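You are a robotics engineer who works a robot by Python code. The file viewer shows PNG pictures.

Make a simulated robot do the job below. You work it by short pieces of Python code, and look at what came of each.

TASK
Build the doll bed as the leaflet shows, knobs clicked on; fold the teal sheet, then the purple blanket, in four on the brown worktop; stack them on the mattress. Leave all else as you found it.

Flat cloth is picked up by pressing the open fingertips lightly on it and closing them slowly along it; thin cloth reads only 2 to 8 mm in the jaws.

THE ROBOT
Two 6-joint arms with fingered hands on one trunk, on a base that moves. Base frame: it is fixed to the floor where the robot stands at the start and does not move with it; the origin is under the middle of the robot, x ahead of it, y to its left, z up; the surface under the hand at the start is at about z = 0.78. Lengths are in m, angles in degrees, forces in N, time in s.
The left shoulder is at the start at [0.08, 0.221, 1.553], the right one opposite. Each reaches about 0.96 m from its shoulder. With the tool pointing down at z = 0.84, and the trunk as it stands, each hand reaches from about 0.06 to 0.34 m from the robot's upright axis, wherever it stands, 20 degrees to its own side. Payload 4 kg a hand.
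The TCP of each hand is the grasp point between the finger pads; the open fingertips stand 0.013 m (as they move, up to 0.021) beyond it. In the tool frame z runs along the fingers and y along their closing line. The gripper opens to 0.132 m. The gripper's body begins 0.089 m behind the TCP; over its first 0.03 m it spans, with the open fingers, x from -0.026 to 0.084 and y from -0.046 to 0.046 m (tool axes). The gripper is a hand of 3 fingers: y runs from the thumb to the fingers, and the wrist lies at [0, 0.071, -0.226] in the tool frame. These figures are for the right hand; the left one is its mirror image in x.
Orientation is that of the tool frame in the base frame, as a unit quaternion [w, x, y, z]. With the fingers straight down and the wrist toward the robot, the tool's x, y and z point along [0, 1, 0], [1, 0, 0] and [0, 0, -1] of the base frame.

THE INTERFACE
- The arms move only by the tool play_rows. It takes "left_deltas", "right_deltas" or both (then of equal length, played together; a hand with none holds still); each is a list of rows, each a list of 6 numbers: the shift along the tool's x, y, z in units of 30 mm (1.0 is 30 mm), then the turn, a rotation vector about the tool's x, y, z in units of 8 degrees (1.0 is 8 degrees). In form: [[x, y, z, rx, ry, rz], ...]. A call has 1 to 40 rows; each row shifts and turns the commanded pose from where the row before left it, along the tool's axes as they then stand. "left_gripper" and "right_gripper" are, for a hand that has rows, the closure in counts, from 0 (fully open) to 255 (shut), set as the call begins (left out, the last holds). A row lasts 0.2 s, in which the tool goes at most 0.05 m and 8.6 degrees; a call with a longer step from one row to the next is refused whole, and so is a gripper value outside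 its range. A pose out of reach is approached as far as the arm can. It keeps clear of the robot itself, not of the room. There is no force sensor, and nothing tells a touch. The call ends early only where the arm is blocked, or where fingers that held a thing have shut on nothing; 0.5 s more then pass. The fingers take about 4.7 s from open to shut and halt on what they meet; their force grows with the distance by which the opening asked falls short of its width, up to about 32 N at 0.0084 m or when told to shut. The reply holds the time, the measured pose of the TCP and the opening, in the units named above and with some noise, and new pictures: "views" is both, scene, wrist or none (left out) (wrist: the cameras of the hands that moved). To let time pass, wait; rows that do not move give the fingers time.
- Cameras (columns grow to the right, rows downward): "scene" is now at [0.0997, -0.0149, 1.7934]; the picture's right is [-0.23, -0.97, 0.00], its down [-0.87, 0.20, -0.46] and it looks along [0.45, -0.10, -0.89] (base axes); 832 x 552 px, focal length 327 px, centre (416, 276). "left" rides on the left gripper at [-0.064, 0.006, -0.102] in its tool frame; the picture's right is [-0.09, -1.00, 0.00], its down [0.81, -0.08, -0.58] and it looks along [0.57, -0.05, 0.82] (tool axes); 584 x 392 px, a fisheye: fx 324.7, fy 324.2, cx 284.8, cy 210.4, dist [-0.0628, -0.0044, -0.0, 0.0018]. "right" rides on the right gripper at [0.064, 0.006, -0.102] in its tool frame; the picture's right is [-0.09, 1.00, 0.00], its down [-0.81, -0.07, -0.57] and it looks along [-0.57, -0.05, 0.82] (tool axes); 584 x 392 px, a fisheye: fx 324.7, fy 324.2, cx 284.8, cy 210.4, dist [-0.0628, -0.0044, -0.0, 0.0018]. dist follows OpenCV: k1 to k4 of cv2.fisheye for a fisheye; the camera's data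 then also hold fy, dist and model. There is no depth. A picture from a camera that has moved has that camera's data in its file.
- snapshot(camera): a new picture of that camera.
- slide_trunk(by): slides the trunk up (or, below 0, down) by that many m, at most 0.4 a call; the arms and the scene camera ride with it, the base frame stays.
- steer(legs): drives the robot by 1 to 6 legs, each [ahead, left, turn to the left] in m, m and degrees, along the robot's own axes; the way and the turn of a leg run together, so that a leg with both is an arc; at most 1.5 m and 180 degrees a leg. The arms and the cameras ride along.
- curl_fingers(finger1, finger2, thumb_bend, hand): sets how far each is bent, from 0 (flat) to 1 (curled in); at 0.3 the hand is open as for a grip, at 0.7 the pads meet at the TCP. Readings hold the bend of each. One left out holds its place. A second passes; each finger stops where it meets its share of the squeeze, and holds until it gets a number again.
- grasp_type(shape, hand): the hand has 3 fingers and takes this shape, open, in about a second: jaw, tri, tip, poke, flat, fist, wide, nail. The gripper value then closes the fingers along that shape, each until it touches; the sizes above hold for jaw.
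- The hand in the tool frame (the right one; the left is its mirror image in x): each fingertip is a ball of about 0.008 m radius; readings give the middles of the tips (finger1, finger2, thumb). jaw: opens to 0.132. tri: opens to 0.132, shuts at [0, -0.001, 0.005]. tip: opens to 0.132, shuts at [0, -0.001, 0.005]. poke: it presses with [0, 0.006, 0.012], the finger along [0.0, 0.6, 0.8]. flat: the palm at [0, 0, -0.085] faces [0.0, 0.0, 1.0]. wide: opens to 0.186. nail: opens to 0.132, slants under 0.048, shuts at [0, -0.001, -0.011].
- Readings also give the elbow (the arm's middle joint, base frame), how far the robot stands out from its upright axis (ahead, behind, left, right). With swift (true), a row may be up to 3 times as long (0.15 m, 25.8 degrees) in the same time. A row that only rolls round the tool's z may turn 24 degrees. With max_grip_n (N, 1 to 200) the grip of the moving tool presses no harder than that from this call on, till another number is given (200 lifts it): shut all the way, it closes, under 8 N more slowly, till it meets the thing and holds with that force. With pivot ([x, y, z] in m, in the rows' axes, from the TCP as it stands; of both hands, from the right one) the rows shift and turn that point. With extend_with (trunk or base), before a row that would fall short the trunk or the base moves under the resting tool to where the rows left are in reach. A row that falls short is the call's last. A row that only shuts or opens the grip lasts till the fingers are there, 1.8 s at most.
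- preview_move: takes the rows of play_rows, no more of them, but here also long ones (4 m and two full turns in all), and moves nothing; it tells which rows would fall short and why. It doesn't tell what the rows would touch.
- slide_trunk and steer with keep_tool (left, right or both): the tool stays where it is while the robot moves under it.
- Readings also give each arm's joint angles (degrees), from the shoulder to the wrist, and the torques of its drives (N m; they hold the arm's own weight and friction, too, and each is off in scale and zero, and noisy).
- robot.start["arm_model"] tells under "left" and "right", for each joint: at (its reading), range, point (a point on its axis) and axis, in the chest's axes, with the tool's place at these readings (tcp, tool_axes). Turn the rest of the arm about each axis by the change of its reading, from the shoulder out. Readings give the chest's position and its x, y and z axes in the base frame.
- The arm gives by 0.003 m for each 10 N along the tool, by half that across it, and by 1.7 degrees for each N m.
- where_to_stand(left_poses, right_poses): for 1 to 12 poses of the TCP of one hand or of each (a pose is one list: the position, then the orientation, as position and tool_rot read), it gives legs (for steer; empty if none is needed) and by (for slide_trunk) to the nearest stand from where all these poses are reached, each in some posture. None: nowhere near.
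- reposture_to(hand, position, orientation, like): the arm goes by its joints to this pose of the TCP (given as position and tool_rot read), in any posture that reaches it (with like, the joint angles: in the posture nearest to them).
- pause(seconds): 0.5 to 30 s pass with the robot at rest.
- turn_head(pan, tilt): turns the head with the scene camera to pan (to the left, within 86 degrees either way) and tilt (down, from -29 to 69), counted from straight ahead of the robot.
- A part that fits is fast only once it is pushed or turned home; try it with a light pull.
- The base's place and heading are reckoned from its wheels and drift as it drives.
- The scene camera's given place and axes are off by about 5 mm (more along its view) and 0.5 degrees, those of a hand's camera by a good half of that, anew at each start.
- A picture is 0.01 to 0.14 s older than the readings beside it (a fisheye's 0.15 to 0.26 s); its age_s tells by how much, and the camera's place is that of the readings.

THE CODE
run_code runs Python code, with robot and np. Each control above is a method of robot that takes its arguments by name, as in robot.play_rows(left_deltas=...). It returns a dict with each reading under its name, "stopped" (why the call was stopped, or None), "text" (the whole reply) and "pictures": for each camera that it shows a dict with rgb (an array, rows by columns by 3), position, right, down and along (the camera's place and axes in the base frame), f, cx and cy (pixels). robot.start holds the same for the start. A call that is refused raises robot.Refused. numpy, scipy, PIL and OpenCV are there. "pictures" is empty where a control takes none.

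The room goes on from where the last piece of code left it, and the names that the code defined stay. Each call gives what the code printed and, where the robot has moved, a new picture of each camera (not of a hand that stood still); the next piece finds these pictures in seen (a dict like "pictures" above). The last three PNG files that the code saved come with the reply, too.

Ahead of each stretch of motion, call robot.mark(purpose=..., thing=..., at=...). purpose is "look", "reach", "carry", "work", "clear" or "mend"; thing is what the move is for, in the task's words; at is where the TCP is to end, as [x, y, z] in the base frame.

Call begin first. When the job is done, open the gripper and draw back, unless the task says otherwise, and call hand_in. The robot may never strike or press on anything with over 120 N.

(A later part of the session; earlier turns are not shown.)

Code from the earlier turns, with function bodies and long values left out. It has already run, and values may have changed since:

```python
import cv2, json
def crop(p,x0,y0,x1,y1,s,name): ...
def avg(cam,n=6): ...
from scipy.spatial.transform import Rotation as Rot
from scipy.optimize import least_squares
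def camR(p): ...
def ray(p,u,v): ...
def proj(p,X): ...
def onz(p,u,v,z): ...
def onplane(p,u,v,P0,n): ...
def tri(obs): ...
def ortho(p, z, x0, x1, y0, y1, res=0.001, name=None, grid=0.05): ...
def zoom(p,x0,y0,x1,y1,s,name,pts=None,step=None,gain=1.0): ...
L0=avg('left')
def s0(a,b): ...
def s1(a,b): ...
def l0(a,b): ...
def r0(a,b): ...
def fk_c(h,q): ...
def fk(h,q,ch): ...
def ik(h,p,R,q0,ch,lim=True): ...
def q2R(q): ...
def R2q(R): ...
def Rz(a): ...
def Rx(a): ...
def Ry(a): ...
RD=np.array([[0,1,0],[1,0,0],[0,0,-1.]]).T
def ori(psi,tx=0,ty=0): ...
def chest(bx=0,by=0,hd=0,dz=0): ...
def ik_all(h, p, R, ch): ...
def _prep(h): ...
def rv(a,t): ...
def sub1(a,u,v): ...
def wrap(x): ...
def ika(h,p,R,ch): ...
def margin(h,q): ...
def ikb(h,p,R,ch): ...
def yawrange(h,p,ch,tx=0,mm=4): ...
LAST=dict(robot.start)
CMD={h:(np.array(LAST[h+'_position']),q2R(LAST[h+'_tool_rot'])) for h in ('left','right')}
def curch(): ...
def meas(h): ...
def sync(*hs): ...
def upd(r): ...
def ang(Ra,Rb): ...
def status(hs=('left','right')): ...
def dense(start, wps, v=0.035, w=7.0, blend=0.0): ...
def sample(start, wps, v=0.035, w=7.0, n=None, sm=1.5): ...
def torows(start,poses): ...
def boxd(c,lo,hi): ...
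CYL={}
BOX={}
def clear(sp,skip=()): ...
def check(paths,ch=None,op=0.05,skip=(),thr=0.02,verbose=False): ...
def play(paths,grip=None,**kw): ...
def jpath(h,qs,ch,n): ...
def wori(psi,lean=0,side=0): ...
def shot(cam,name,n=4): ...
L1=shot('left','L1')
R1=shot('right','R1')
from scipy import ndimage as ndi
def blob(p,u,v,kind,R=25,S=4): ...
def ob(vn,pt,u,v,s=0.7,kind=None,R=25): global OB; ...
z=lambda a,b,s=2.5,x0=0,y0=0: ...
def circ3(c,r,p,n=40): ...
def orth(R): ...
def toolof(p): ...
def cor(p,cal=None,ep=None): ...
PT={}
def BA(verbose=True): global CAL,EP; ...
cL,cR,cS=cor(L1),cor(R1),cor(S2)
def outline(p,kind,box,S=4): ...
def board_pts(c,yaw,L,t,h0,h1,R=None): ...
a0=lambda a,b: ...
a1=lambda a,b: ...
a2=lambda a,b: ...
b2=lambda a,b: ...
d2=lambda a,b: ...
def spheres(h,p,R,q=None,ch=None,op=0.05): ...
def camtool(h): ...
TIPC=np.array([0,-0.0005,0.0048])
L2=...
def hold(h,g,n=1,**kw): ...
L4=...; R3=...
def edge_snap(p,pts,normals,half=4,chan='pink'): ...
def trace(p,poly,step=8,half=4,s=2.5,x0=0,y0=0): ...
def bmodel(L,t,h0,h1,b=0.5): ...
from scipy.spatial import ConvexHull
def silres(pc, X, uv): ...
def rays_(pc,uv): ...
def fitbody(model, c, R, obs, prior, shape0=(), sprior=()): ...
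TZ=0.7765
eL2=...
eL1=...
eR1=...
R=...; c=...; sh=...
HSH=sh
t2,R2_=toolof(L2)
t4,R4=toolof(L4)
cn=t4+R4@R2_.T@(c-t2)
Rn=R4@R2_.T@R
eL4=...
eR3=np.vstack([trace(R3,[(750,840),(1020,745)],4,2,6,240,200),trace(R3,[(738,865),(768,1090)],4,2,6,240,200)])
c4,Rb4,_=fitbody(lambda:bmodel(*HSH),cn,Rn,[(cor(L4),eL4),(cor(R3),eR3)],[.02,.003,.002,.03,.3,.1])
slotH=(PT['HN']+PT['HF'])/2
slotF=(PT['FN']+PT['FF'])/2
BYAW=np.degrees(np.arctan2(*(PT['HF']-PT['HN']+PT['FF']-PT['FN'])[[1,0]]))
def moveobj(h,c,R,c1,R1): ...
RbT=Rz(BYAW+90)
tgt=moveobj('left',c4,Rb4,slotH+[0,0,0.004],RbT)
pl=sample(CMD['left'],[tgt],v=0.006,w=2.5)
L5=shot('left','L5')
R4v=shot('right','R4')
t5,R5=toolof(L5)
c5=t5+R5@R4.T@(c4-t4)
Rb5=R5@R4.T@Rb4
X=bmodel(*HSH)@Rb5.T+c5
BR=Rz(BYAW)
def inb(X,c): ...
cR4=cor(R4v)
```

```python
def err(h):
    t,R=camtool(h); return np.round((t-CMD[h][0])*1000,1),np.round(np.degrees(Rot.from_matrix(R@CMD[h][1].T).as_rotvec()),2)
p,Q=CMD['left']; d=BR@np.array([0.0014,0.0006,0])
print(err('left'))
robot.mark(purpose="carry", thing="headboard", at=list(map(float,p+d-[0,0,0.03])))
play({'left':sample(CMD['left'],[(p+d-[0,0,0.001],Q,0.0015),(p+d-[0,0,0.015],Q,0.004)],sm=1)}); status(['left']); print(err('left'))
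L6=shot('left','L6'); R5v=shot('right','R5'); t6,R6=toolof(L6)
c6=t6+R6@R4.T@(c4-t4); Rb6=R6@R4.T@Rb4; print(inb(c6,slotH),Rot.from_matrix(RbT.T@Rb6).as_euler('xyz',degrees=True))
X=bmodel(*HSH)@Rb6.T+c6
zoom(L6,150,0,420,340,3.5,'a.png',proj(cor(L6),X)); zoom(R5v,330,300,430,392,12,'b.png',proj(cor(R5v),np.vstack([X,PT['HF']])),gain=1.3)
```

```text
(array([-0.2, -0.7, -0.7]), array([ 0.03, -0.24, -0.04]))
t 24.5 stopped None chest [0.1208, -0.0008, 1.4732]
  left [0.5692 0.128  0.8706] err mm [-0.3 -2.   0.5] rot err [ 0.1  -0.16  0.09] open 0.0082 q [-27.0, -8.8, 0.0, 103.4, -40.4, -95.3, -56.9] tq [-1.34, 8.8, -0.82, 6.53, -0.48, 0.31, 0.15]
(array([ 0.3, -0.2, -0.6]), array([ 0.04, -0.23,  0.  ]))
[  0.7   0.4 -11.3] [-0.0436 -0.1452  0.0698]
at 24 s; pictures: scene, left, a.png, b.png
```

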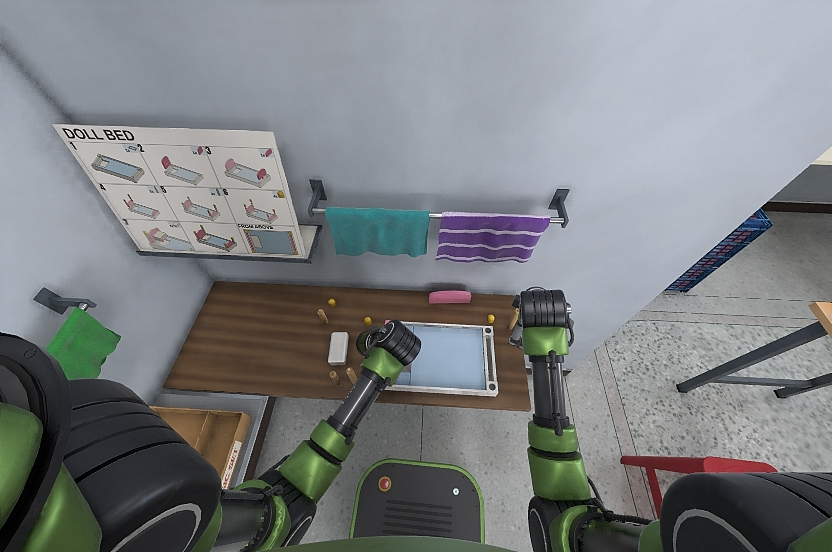

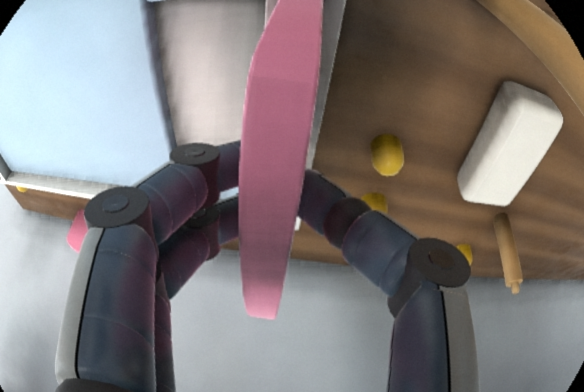

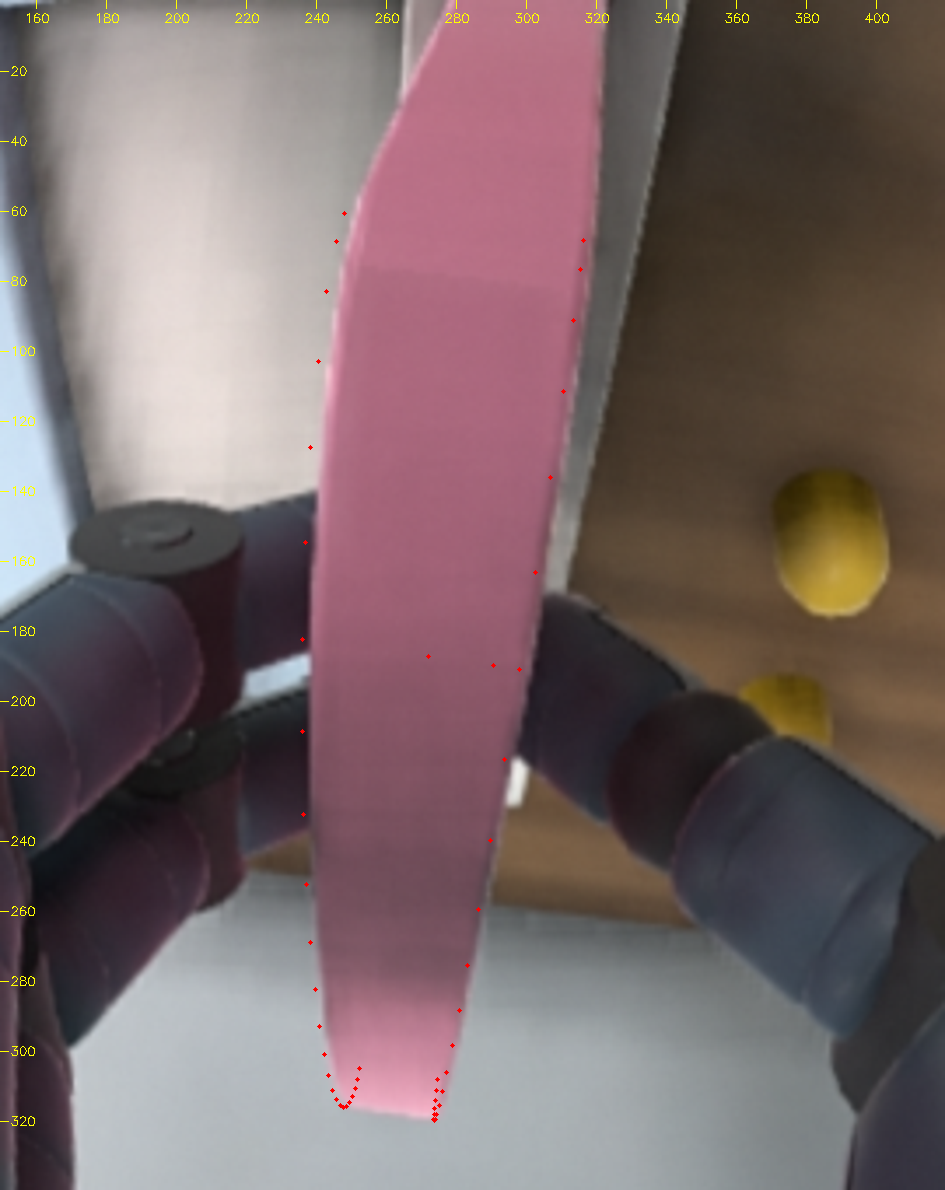

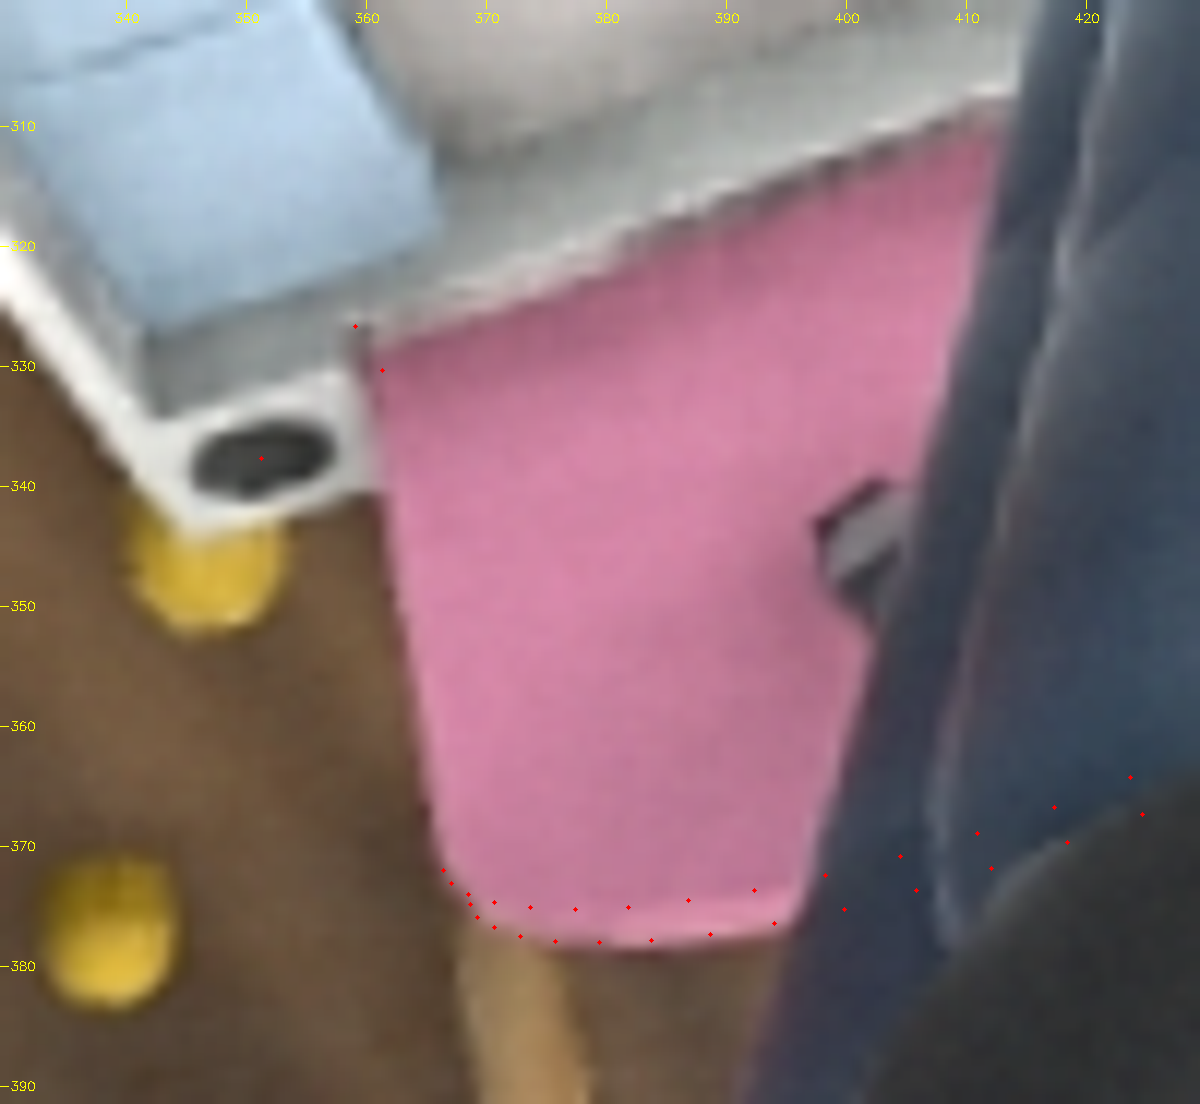

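```python
def descend(h,first,step,nmax,thr=1.2,v=0.005):
    e0=err(h)[0][2]
    for i in range(nmax):
        p,Q=CMD[h]; d=first if i==0 else step
        play({h:sample(CMD[h],[(p-[0,0,d],Q,v)],sm=0.5)}); e=err(h); print('z %.4f'%CMD[h][0][2],e,LAST[h+'_opening'],LAST[h+'_joint torques'])
        if e[0][2]-e0>thr or LAST['stopped']: return True
    return False
print(descend('left',0.014,0.005,4))
L7=shot('left','L7'); R6v=shot('right','R6'); t7,R7=toolof(L7)
c7=t7+R7@R4.T@(c4-t4); Rb7=R7@R4.T@Rb4; print(inb(c7,slotH),c7)
X=bmodel(*HSH)@Rb7.T+c7
zoom(L7,150,0,420,340,3.5,'a.png',proj(cor(L7),X)); zoom(R6v,330,300,430,392,12,'b.png',proj(cor(R6v),np.vstack([X,PT['HF']])),gain=1.3)
```

```text
z 0.8561 (array([ 0.1, -0.3,  1.7]), array([ 0.05, -0.39,  0.05])) 0.0082 [0.13, 6.37, 0.3, 5.57, -0.12, 0.21, -0.21]
True
[  0.7   0.3 -23.1] [0.5708 0.1274 0.802 ]
at 26 s; pictures: scene, left, a.png, b.png
```

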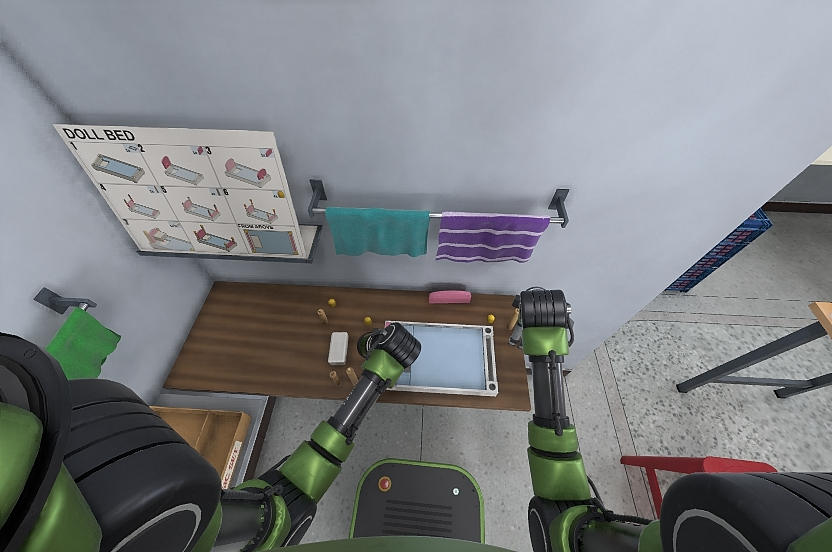

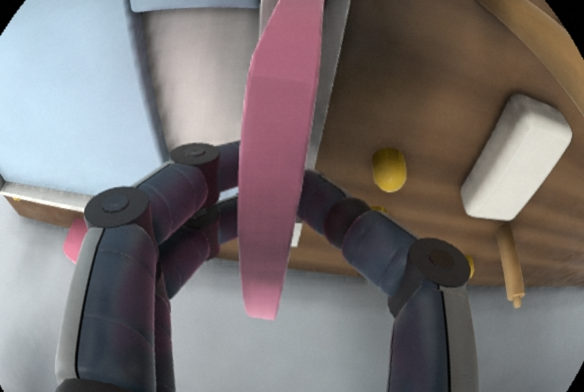

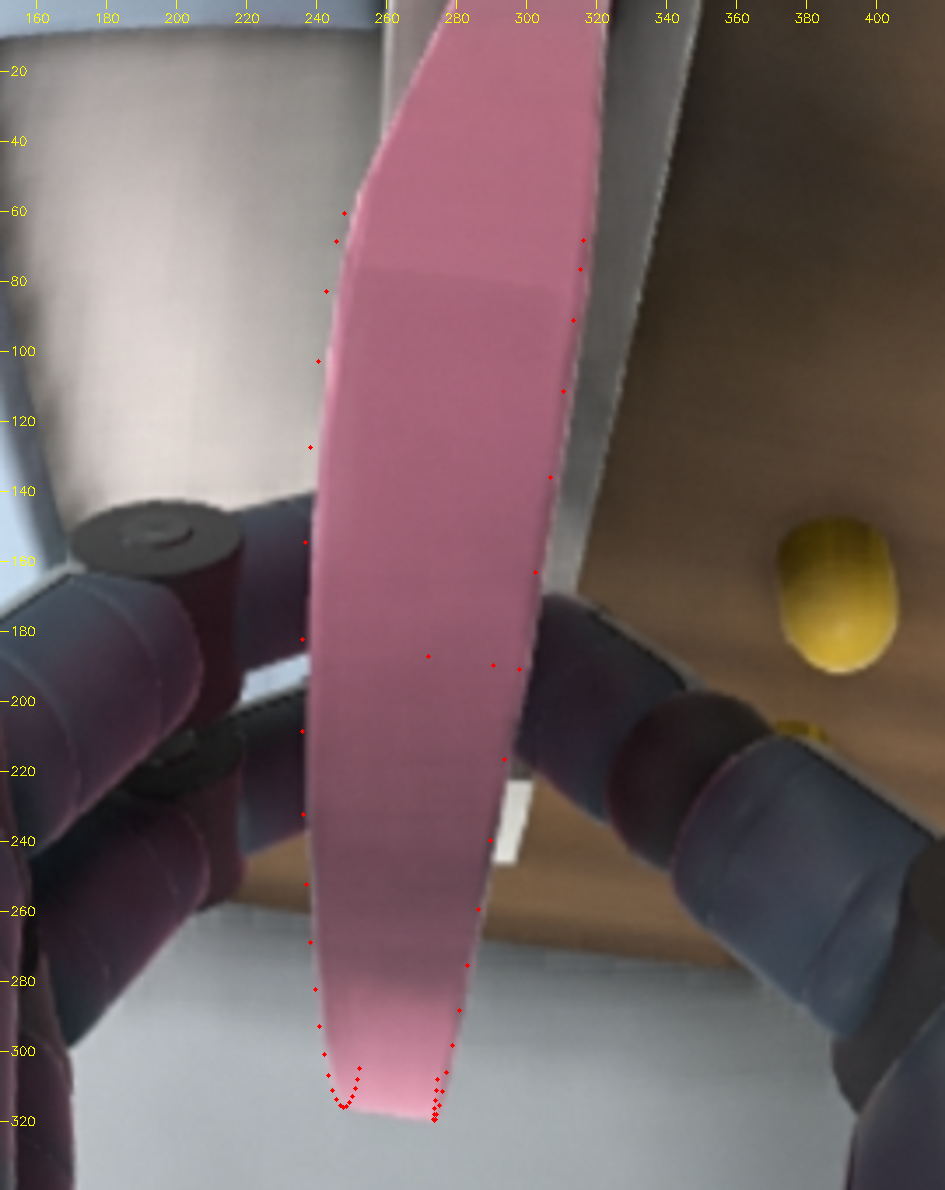

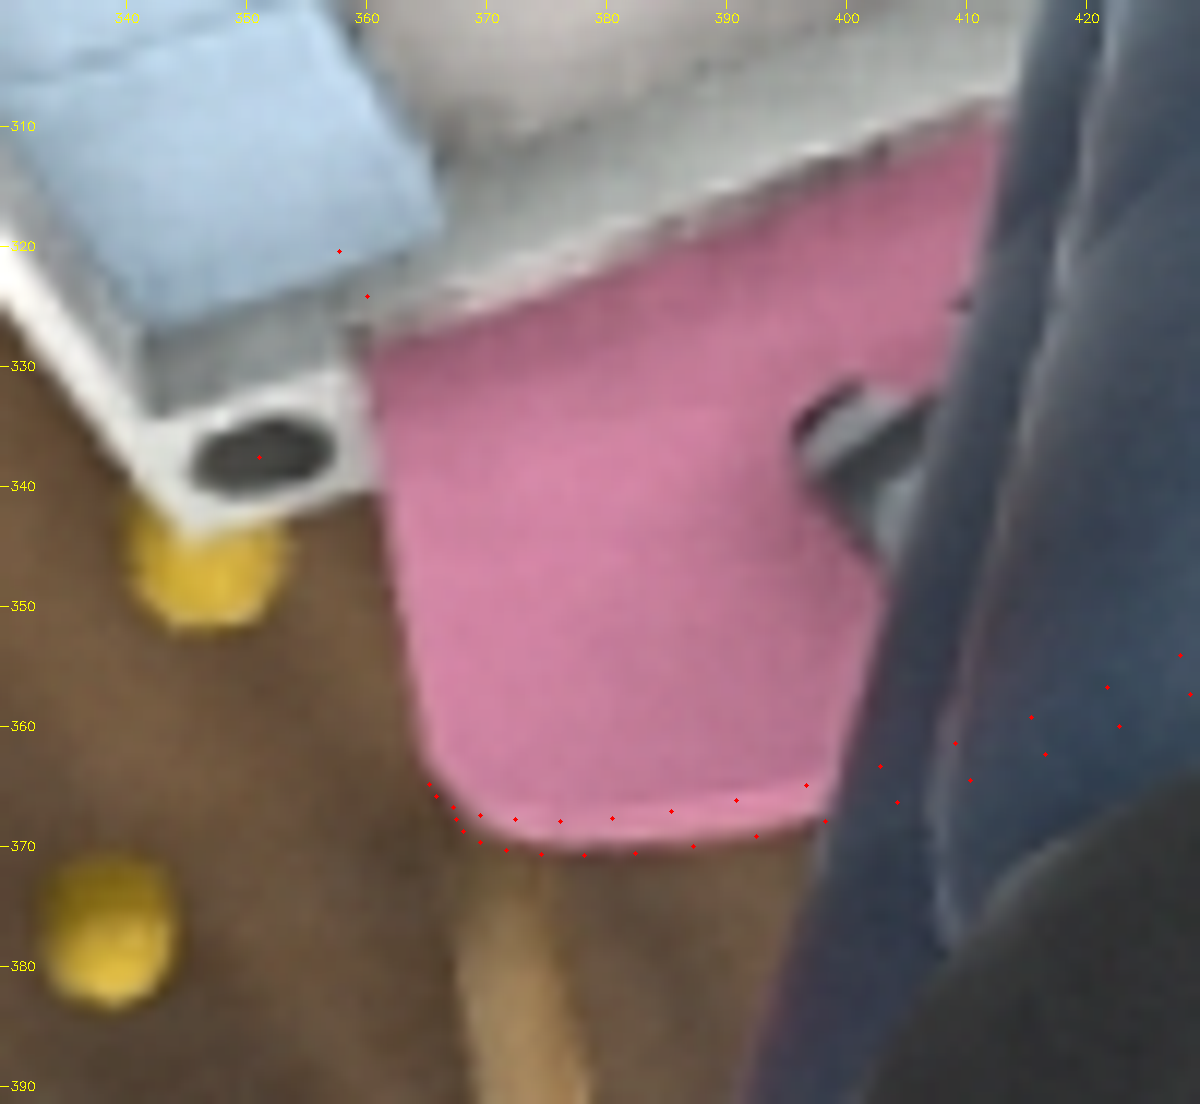

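```python
zoom(L2,0,10,110,110,10,'a.png',gain=1.0)
zoom(R1,230,80,430,200,7,'b.png',gain=2.2)
for q in [z(5,157),z(80,134)]: print(inb(onplane(cor(L2),*q,slotH+BR@[0,-0.0063,0],BR[:,1]),slotH))
```

```text
[ 12.7  -6.3 -23.8]
[ 39.   -6.3 -23.9]
at 26 s; pictures: a.png, b.png
```

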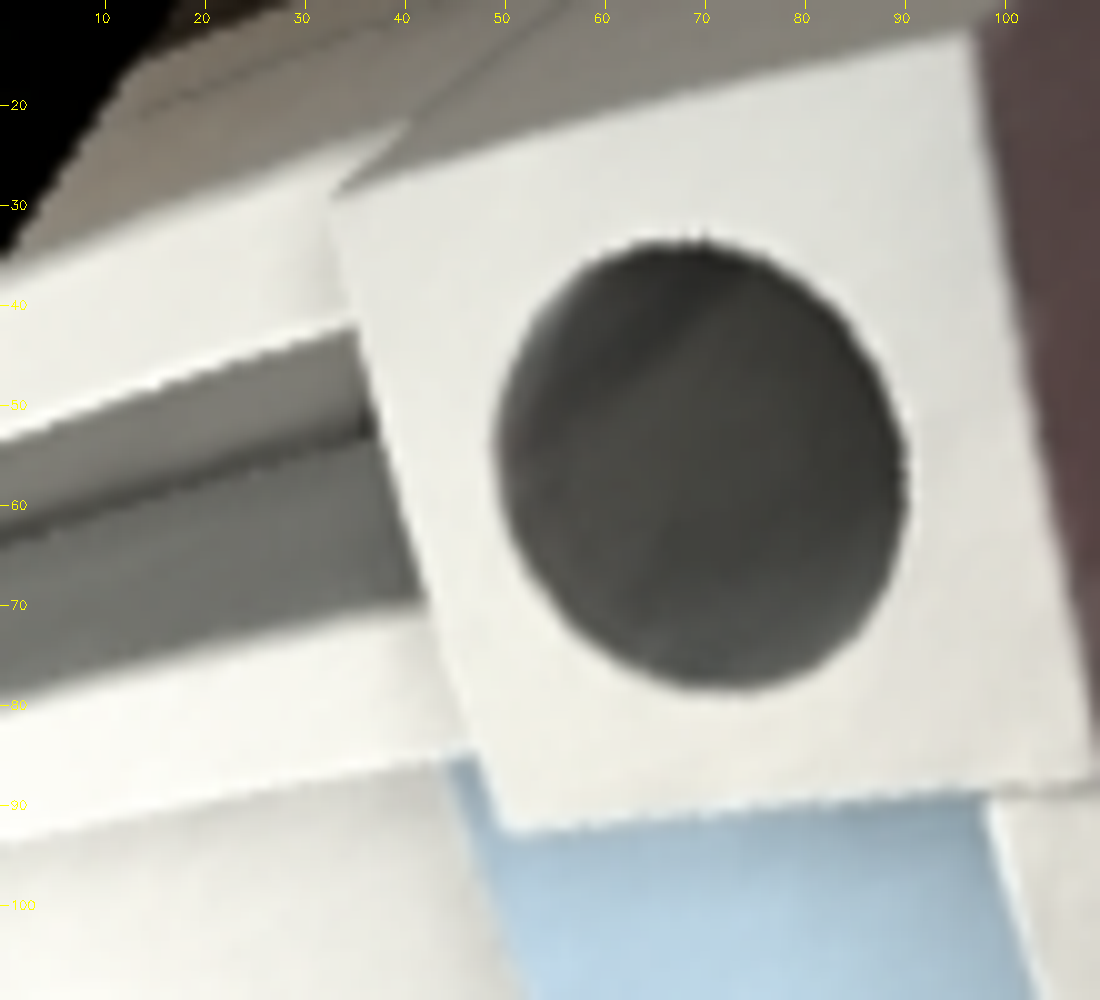

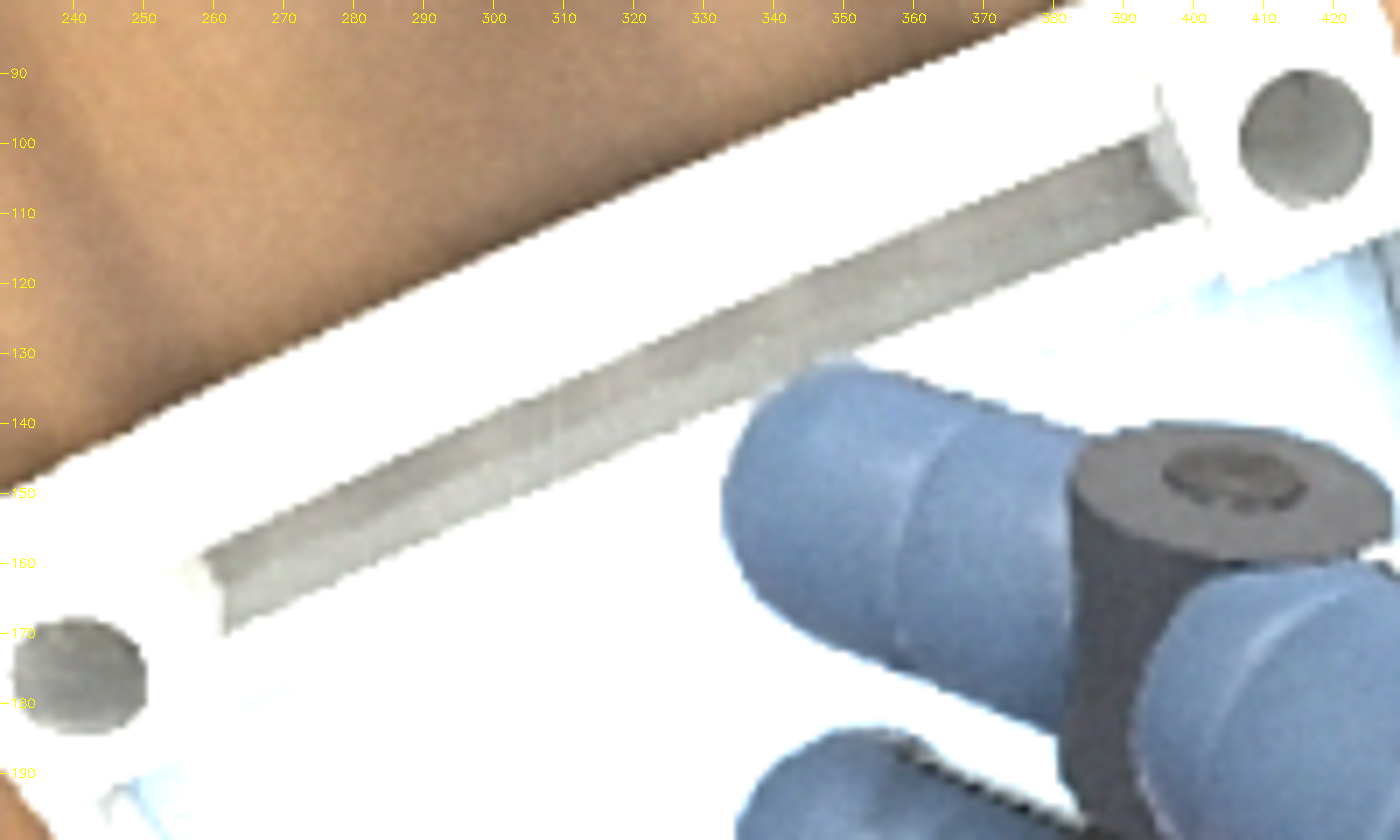

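```python
eF=[(cor(R1),np.vstack([trace(R1,[(290,100),(680,485)],6,2,8,160,230),trace(R1,[(694,520),(682,670)],6,2,8,160,230),trace(R1,[(640,713),(580,720),(500,692),(350,590),(200,440),(95,300)],6,2,8,160,230)])),
    (cor(L1),np.vstack([trace(L1,[(205,965),(128,1070)],5,2,6.5,290,155),trace(L1,[(122,1095),(128,1220)],5,2,6.5,290,155),trace(L1,[(215,1235),(330,1130),(420,1000),(455,925)],5,2,6.5,290,155)])),
    (cor(L2),np.vstack([trace(L2,[(810,475),(845,476)],4,2),trace(L2,[(850,490),(857,620)],6,2),trace(L2,[(853,670),(835,740),(815,785)],6,2),trace(L2,[(753,780),(757,690),(785,560)],6,2)]))]
cF,RF,FSH=fitbody(bmodel,np.array([0.783,-0.05,TZ]),Rz(6.3),eF,[.01,.01,.002,1e-4,1e-4,.05],(0.134,0.0117,0.044,0.060,0.55),(.001,.0005,.005,.005,.2))
print(cF,Rot.from_matrix(RF).as_euler('xyz',degrees=True),FSH)
print('wall L2',[onz(cor(L2),*z(a,b),TZ) for a,b in[(1215,10),(1100,270),(990,465),(915,585),(862,660)]])
BOX.update(hb=([0.502,0.119,TZ],[0.638,0.135,0.897]),fb=([0.776,-0.117,TZ],[0.789,0.017,0.838]))
gF=cF+[0,0,0.039]
for psi,lean,ty in [(184,27,-10),(184,27,0),(186,27,-10),(186,27,-5)]:
    Rg=Rz(psi)@RD@Rx(lean)@Ry(ty); Rg=ori(psi,lean,ty); pg=gF-Rg@TIPC
    print(psi,lean,ty,Rg[:,2]); check({'right':[(pg,Rg)]},op=0.026)
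    for l2 in (0,27):
        Rp=ori(90+BYAW,l2,ty); check({'right':[(slotF+[0,0,0.05],Rp),(slotF+[0,0,0.02],Rp)]},op=0.01)
```

```text
rms 0.43 px sd mm [0.1 0.6 0.4] deg [0.01 0.01 0.17]
[ 0.7781 -0.0487  0.7811] [-0.0001  0.      6.3076] [0.1334 0.0117 0.0406 0.0596 0.5703]
wall L2 [array([0.8103, 0.1631, 0.7765]), array([0.8136, 0.095 , 0.7765]), array([0.8158, 0.0256, 0.7765]), array([ 0.818 , -0.0392,  0.7765]), array([ 0.8188, -0.0988,  0.7765])]
184 27 -10 [ 0.4339  0.2044 -0.8775]
right 1 rows; joint margin (np.float64(28.9), 0, array([ -16.,   12.,    0.,   63.,  -26.,   -8., -143.])) max step 0 | near: {'wall': (0.01, 'knuckle', 0), 'fb': (-0.0, 'tip', 0)}
hand-hand (0.104, 0, 'wrist', 'arm')
right 2 rows; joint margin (np.float64(16.2), 0, array([-20.,  -3.,   0.,  99., -41., -99., -74.])) max step 5 | near: {'bed': (0.006, 'tip', 1)}
hand-hand (0.068, 1, 'wrist', 'wrist')
right 2 rows; joint margin (np.float64(6.1), 0, array([ -33.,    4.,    0.,   82.,  -65., -109.,  -68.])) max step 6 | near: {'bed': (0.001, 'tip', 1)}
hand-hand (-0.015, 0, 'wrist', 'wrist')
184 27 0 [ 0.4529  0.0317 -0.891 ]
right 1 rows; joint margin (np.float64(58.8), 0, array([ -21.,   13.,    0.,   61.,  -61.,  -18., -113.])) max step 0 | near: {'wall': (0.011, 'knuckle', 0), 'fb': (-0.0, 'tip', 0)}
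hand-hand (0.072, 0, 'wrist', 'arm')
right 2 rows; joint margin (np.float64(9.9), 0, array([ -18.,    3.,    0.,   93.,  -40., -105.,  -82.])) max step 5 | near: {'bed': (0.008, 'tip', 1)}
hand-hand (0.081, 1, 'wrist', 'wrist')
right 2 rows; joint margin (np.float64(1.4), 0, array([ -30.,   10.,    0.,   75.,  -62., -114.,  -73.])) max step 7 | near: {'bed': (0.003, 'tip', 1)}
hand-hand (0.006, 0, 'wrist', 'wrist')
186 27 -10 [ 0.4265  0.2194 -0.8775]
right 1 rows; joint margin (np.float64(9.9), 0, array([ -15.,   12.,    0.,   63.,   -8.,   -7., -162.])) max step 0 | near: {'wall': (0.01, 'knuckle', 0), 'fb': (-0.0, 'tip', 0)}
hand-hand (0.109, 0, 'wrist', 'arm')
right 2 rows; joint margin (np.float64(16.2), 0, array([-20.,  -3.,   0.,  99., -41., -99., -74.])) max step 5 | near: {'bed': (0.006, 'tip', 1)}
hand-hand (0.068, 1, 'wrist', 'wrist')
right 2 rows; joint margin (np.float64(6.1), 0, array([ -33.,    4.,    0.,   82.,  -65., -109.,  -68.])) max step 6 | near: {'bed': (0.001, 'tip', 1)}
hand-hand (-0.015, 0, 'wrist', 'wrist')
186 27 -5 [ 0.4407  0.134  -0.8876]
right 1 rows; joint margin (np.float64(40.5), 0, array([ -18.,   12.,    0.,   63.,  -41.,  -11., -131.])) max step 0 | near: {'wall': (0.01, 'knuckle', 0), 'fb': (-0.0, 'tip', 0)}
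hand-hand (0.092, 0, 'wrist', 'arm')
right 2 rows; joint margin (np.float64(12.9), 0, array([ -19.,    0.,    0.,   96.,  -40., -102.,  -78.])) max step 5 | near: {'bed': (0.007, 'tip', 1)}
hand-hand (0.074, 1, 'wrist', 'wrist')
right 2 rows; joint margin (np.float64(3.7), 0, array([ -31.,    7.,    0.,   79.,  -63., -111.,  -71.])) max step 7 | near: {'bed': (0.002, 'tip', 1)}
hand-hand (-0.006, 0, 'wrist', 'wrist')
at 26 s; pictures: none, as the robot has not moved
```

```python
zoom(L0,390,60,530,210,8,'a.png',gain=1.2)
zoom(L4,430,0,584,270,4.5,'b.png',gain=1.1)
zoom(R1,100,85,210,185,10,'c.png',gain=1.2)
```

```text
at 26 s; pictures: a.png, b.png, c.png
```

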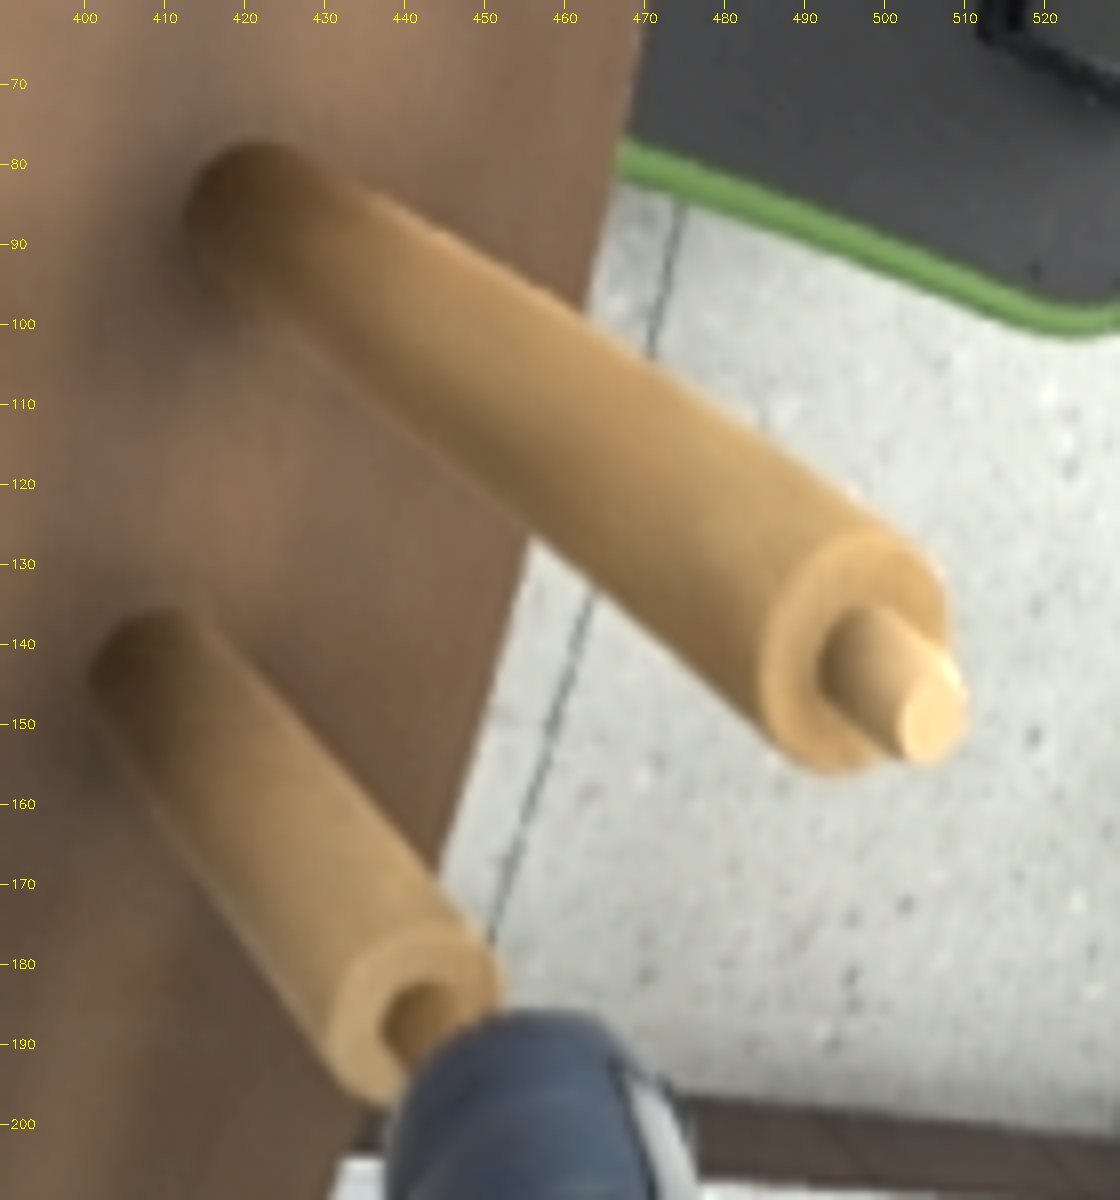

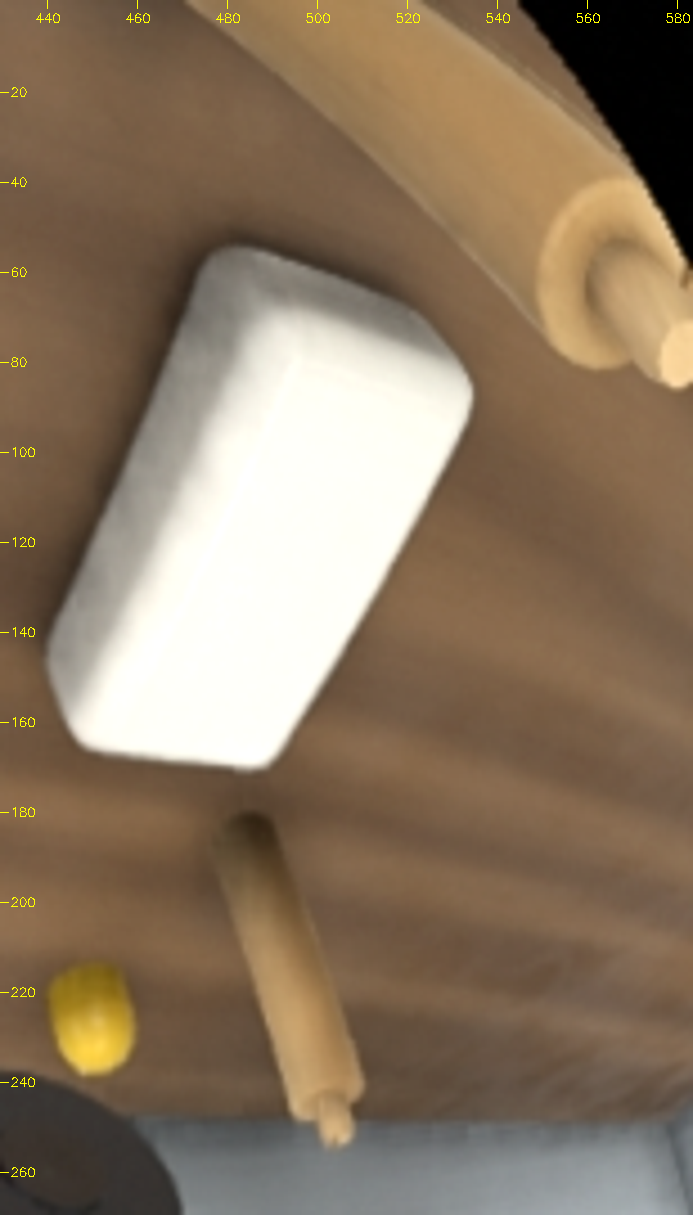

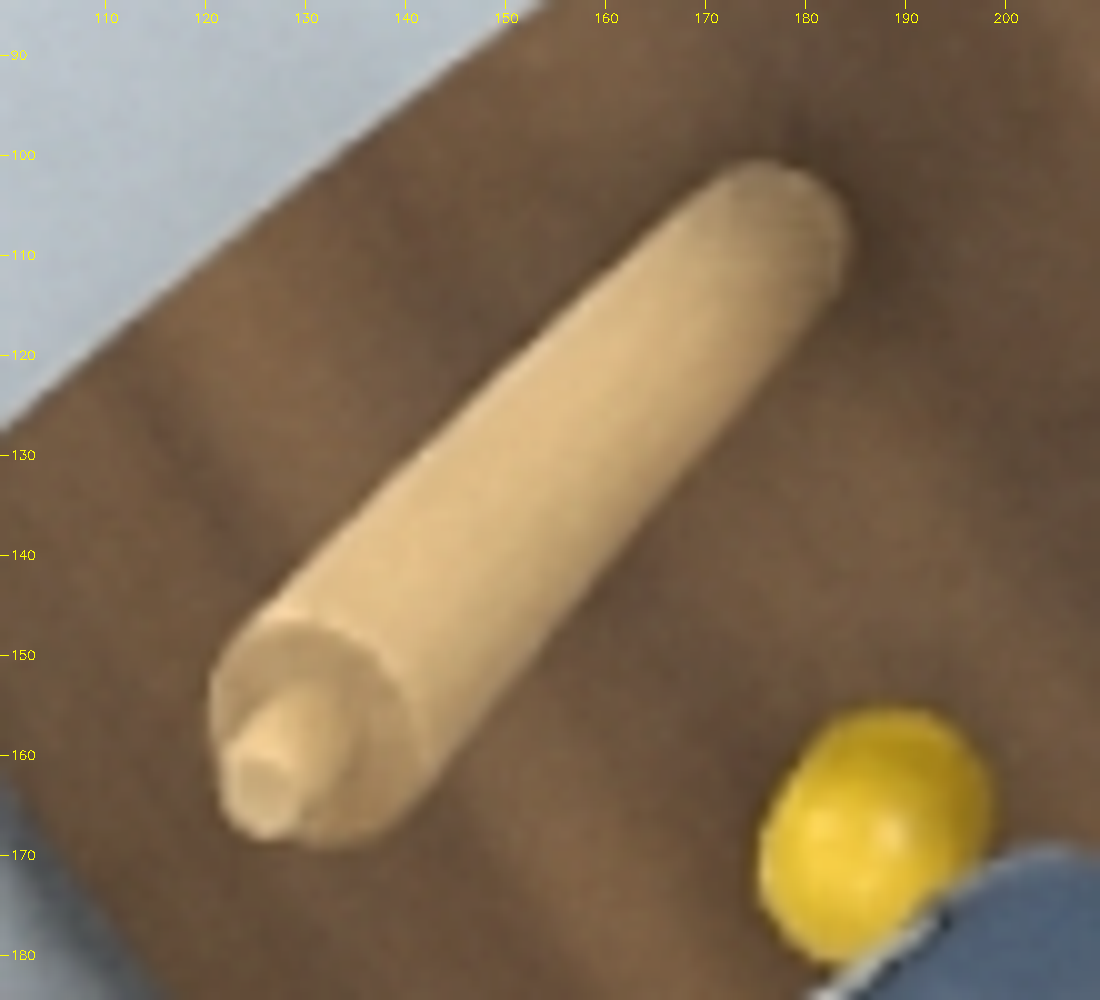

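```python
def onaxis(pc,uv,xy):
    d=ray(pc,*uv); o=pc['position']; t=((np.array(xy[:2])-o[:2])@d[:2])/(d[:2]@d[:2]); return o+t*d
c_=cor(L0)
for nm,q in (('bottom',z(254,212,8,390,60)),('shoulder',z(853,652,8,390,60)),('peg',z(933,720,8,390,60))): print('post1',nm,onaxis(c_,q,PT['p1top']))
print('r',np.linalg.norm(onz(c_,*z(875,530,8,390,60),0.887)-onz(c_,*z(832,775,8,390,60),0.887)),'peg',np.linalg.norm(onz(c_,*z(940,675,8,390,60),0.897)-onz(c_,*z(922,765,8,390,60),0.897)))
for nm,q in (('bottom',z(770,240,10,100,85)),('shoulder',z(320,735,10,100,85)),('peg',z(266,795,10,100,85))): print('post4',nm,onaxis(cR,q,PT['p4top']))
for nm,q in (('bottom',z(245,838,4.5,430,0)),('shoulder',z(327,1097,4.5,430,0)),('peg',z(337,1135,4.5,430,0))): print('post3',nm,onaxis(cor(L4),q,PT['p3top']))
print('post2',[onz(c_,*z(417,1012,8,390,60),zz) for zz in(0.845,0.85)],onz(c_,*z(150,672,8,390,60),0.778))
CYL.update(post1=(0.4854,0.2078,0.897,0.009),post2=(0.4835,0.260,0.857,0.009),post3=(0.6684,0.3443,0.857,0.009),post4=(0.7008,-0.2415,0.897,0.009))
TZ=0.778
gF=np.array([0.7785,-0.0487,0.780+0.039]); RgF=ori(185.5,23,0); pgF=gF-RgF@TIPC
pr=sample(CMD['right'],[(pgF+[-0.045,-0.02,0.075],ori(181,23,0)),(pgF+[-0.003,0,0.035],RgF,0.02),(pgF,RgF,0.012)],v=0.03,w=5,n=16)
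p,Q=CMD['left']; R1g=ori(-122); g1=np.array([0.4854,0.2078,0.875])
pl=sample(CMD['left'],[(p+[0,0,0.04],Q,0.02),(p+[-0.01,0.0,0.07],Q),(g1+[0,0,0.058],R1g)],v=0.03,w=5,n=16)
check({'left':pl,'right':pr},op={'left':0.036,'right':0.027})
print(robot.preview_move(left_deltas=torows(CMD['left'],pl),right_deltas=torows(CMD['right'],pr))['text'])
```

```text
post1 bottom [0.4852 0.2072 0.7779]
post1 shoulder [0.4854 0.2077 0.8885]
post1 peg [0.4854 0.2077 0.8987]
r 0.01809479906624539 peg 0.006407949823900526
post4 bottom [ 0.7008 -0.2416  0.7804]
post4 shoulder [ 0.7006 -0.2408  0.8897]
post4 peg [ 0.7006 -0.2409  0.8988]
post3 bottom [0.6683 0.3444 0.7787]
post3 shoulder [0.6687 0.344  0.8463]
post3 peg [0.6688 0.344  0.8553]
post2 [array([0.4818, 0.2617, 0.845 ]), array([0.4852, 0.2591, 0.85  ])] [0.4845 0.2598 0.778 ]
left 16 rows; joint margin (np.float64(13.3), 4, array([ -27.,   -9.,    0.,  113.,  -41., -102.,  -65.])) max step 5 | near: {'hb': (0.007, 'tip', 0)}
right 16 rows; joint margin (np.float64(16.0), 0, array([  -6.,   -5.,    0.,  117.,  -17.,  -75., -156.])) max step 5 | near: {'wall': (0.005, 'knuckle', 15), 'rail': (0.008, 'body', 8), 'fb': (0.001, 'tip', 14)}
hand-hand (0.099, 5, 'wrist', 'wrist')
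every row is in reach
left fingertips at the last pose, as now bent (base frame): [[0.469, 0.202, 0.929], [0.488, 0.189, 0.929], [0.49, 0.214, 0.931]]
right fingertips at the last pose, as now bent (base frame): [[0.753, -0.063, 0.809], [0.751, -0.039, 0.809], [0.805, -0.046, 0.833]]
at 26 s; pictures: scene
```

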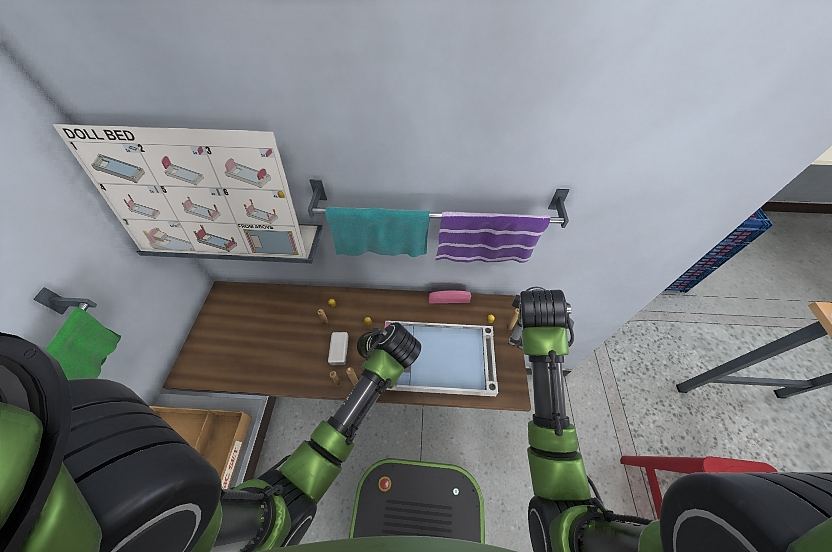

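```python
robot.mark(purpose="clear", thing="headboard", at=list(map(float,CMD['left'][0])))
hold('left',185,1); print(LAST['left_opening'])
robot.mark(purpose="reach", thing="footboard", at=list(map(float,pgF)))
pr=sample(CMD['right'],[(pgF+[-0.045,-0.02,0.07],ori(181,23,0)),(pgF+[-0.002,0,0.03],RgF,0.02)],v=0.03,w=5,n=14)
pl=sample(CMD['left'],[(p+[0,0,0.04],Q,0.02),(p+[-0.01,0.0,0.07],Q),(g1+[0,0,0.058],R1g)],v=0.03,w=5,n=14)
play({'left':pl,'right':pr},grip={'right':201}); status(); print(err('left'),err('right'))
R7v=shot('right','R7'); L8=shot('left','L8'); S5=shot('scene','S5')
zoom(R7v,0,0,584,392,2.5,'a.png',proj(cor(R7v),bmodel(*FSH)@RF.T+cF),gain=1.2); zoom(L8,0,0,584,392,2.5,'b.png',proj(cor(L8),[PT[k] for k in('HN','HF','p1top','kA','kB')]))
```

```text
0.0365
t 30.8 stopped None chest [0.121, -0.0001, 1.4732]
  left [0.4856 0.2057 0.9335] err mm [ 0.2 -2.1  0.5] rot err [-0.14 -0.08 -0.05] open 0.037 q [-16.7, -18.2, 0.0, 123.7, -38.3, -92.2, -111.5] tq [-0.9, 3.6, -0.06, 6.93, -0.22, 0.2, -0.04]
  right [ 0.7736 -0.0485  0.8549] err mm [-0.6  0.4  1.7] rot err [-0.06  0.22  0.03] open 0.0277 q [-20.6, 11.9, 0.0, 71.3, -33.4, -24.8, -142.2] tq [0.04, 14.24, -0.66, 6.71, -0.19, 0.92, -0.12]
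(array([ 0.5, -0.3, -0.5]), array([-0.24,  0.05, -0.1 ])) (array([ 0.2, -0.3,  0.8]), array([-0.19,  0.21,  0.07]))
at 31 s; pictures: scene, right, left, a.png, b.png
```

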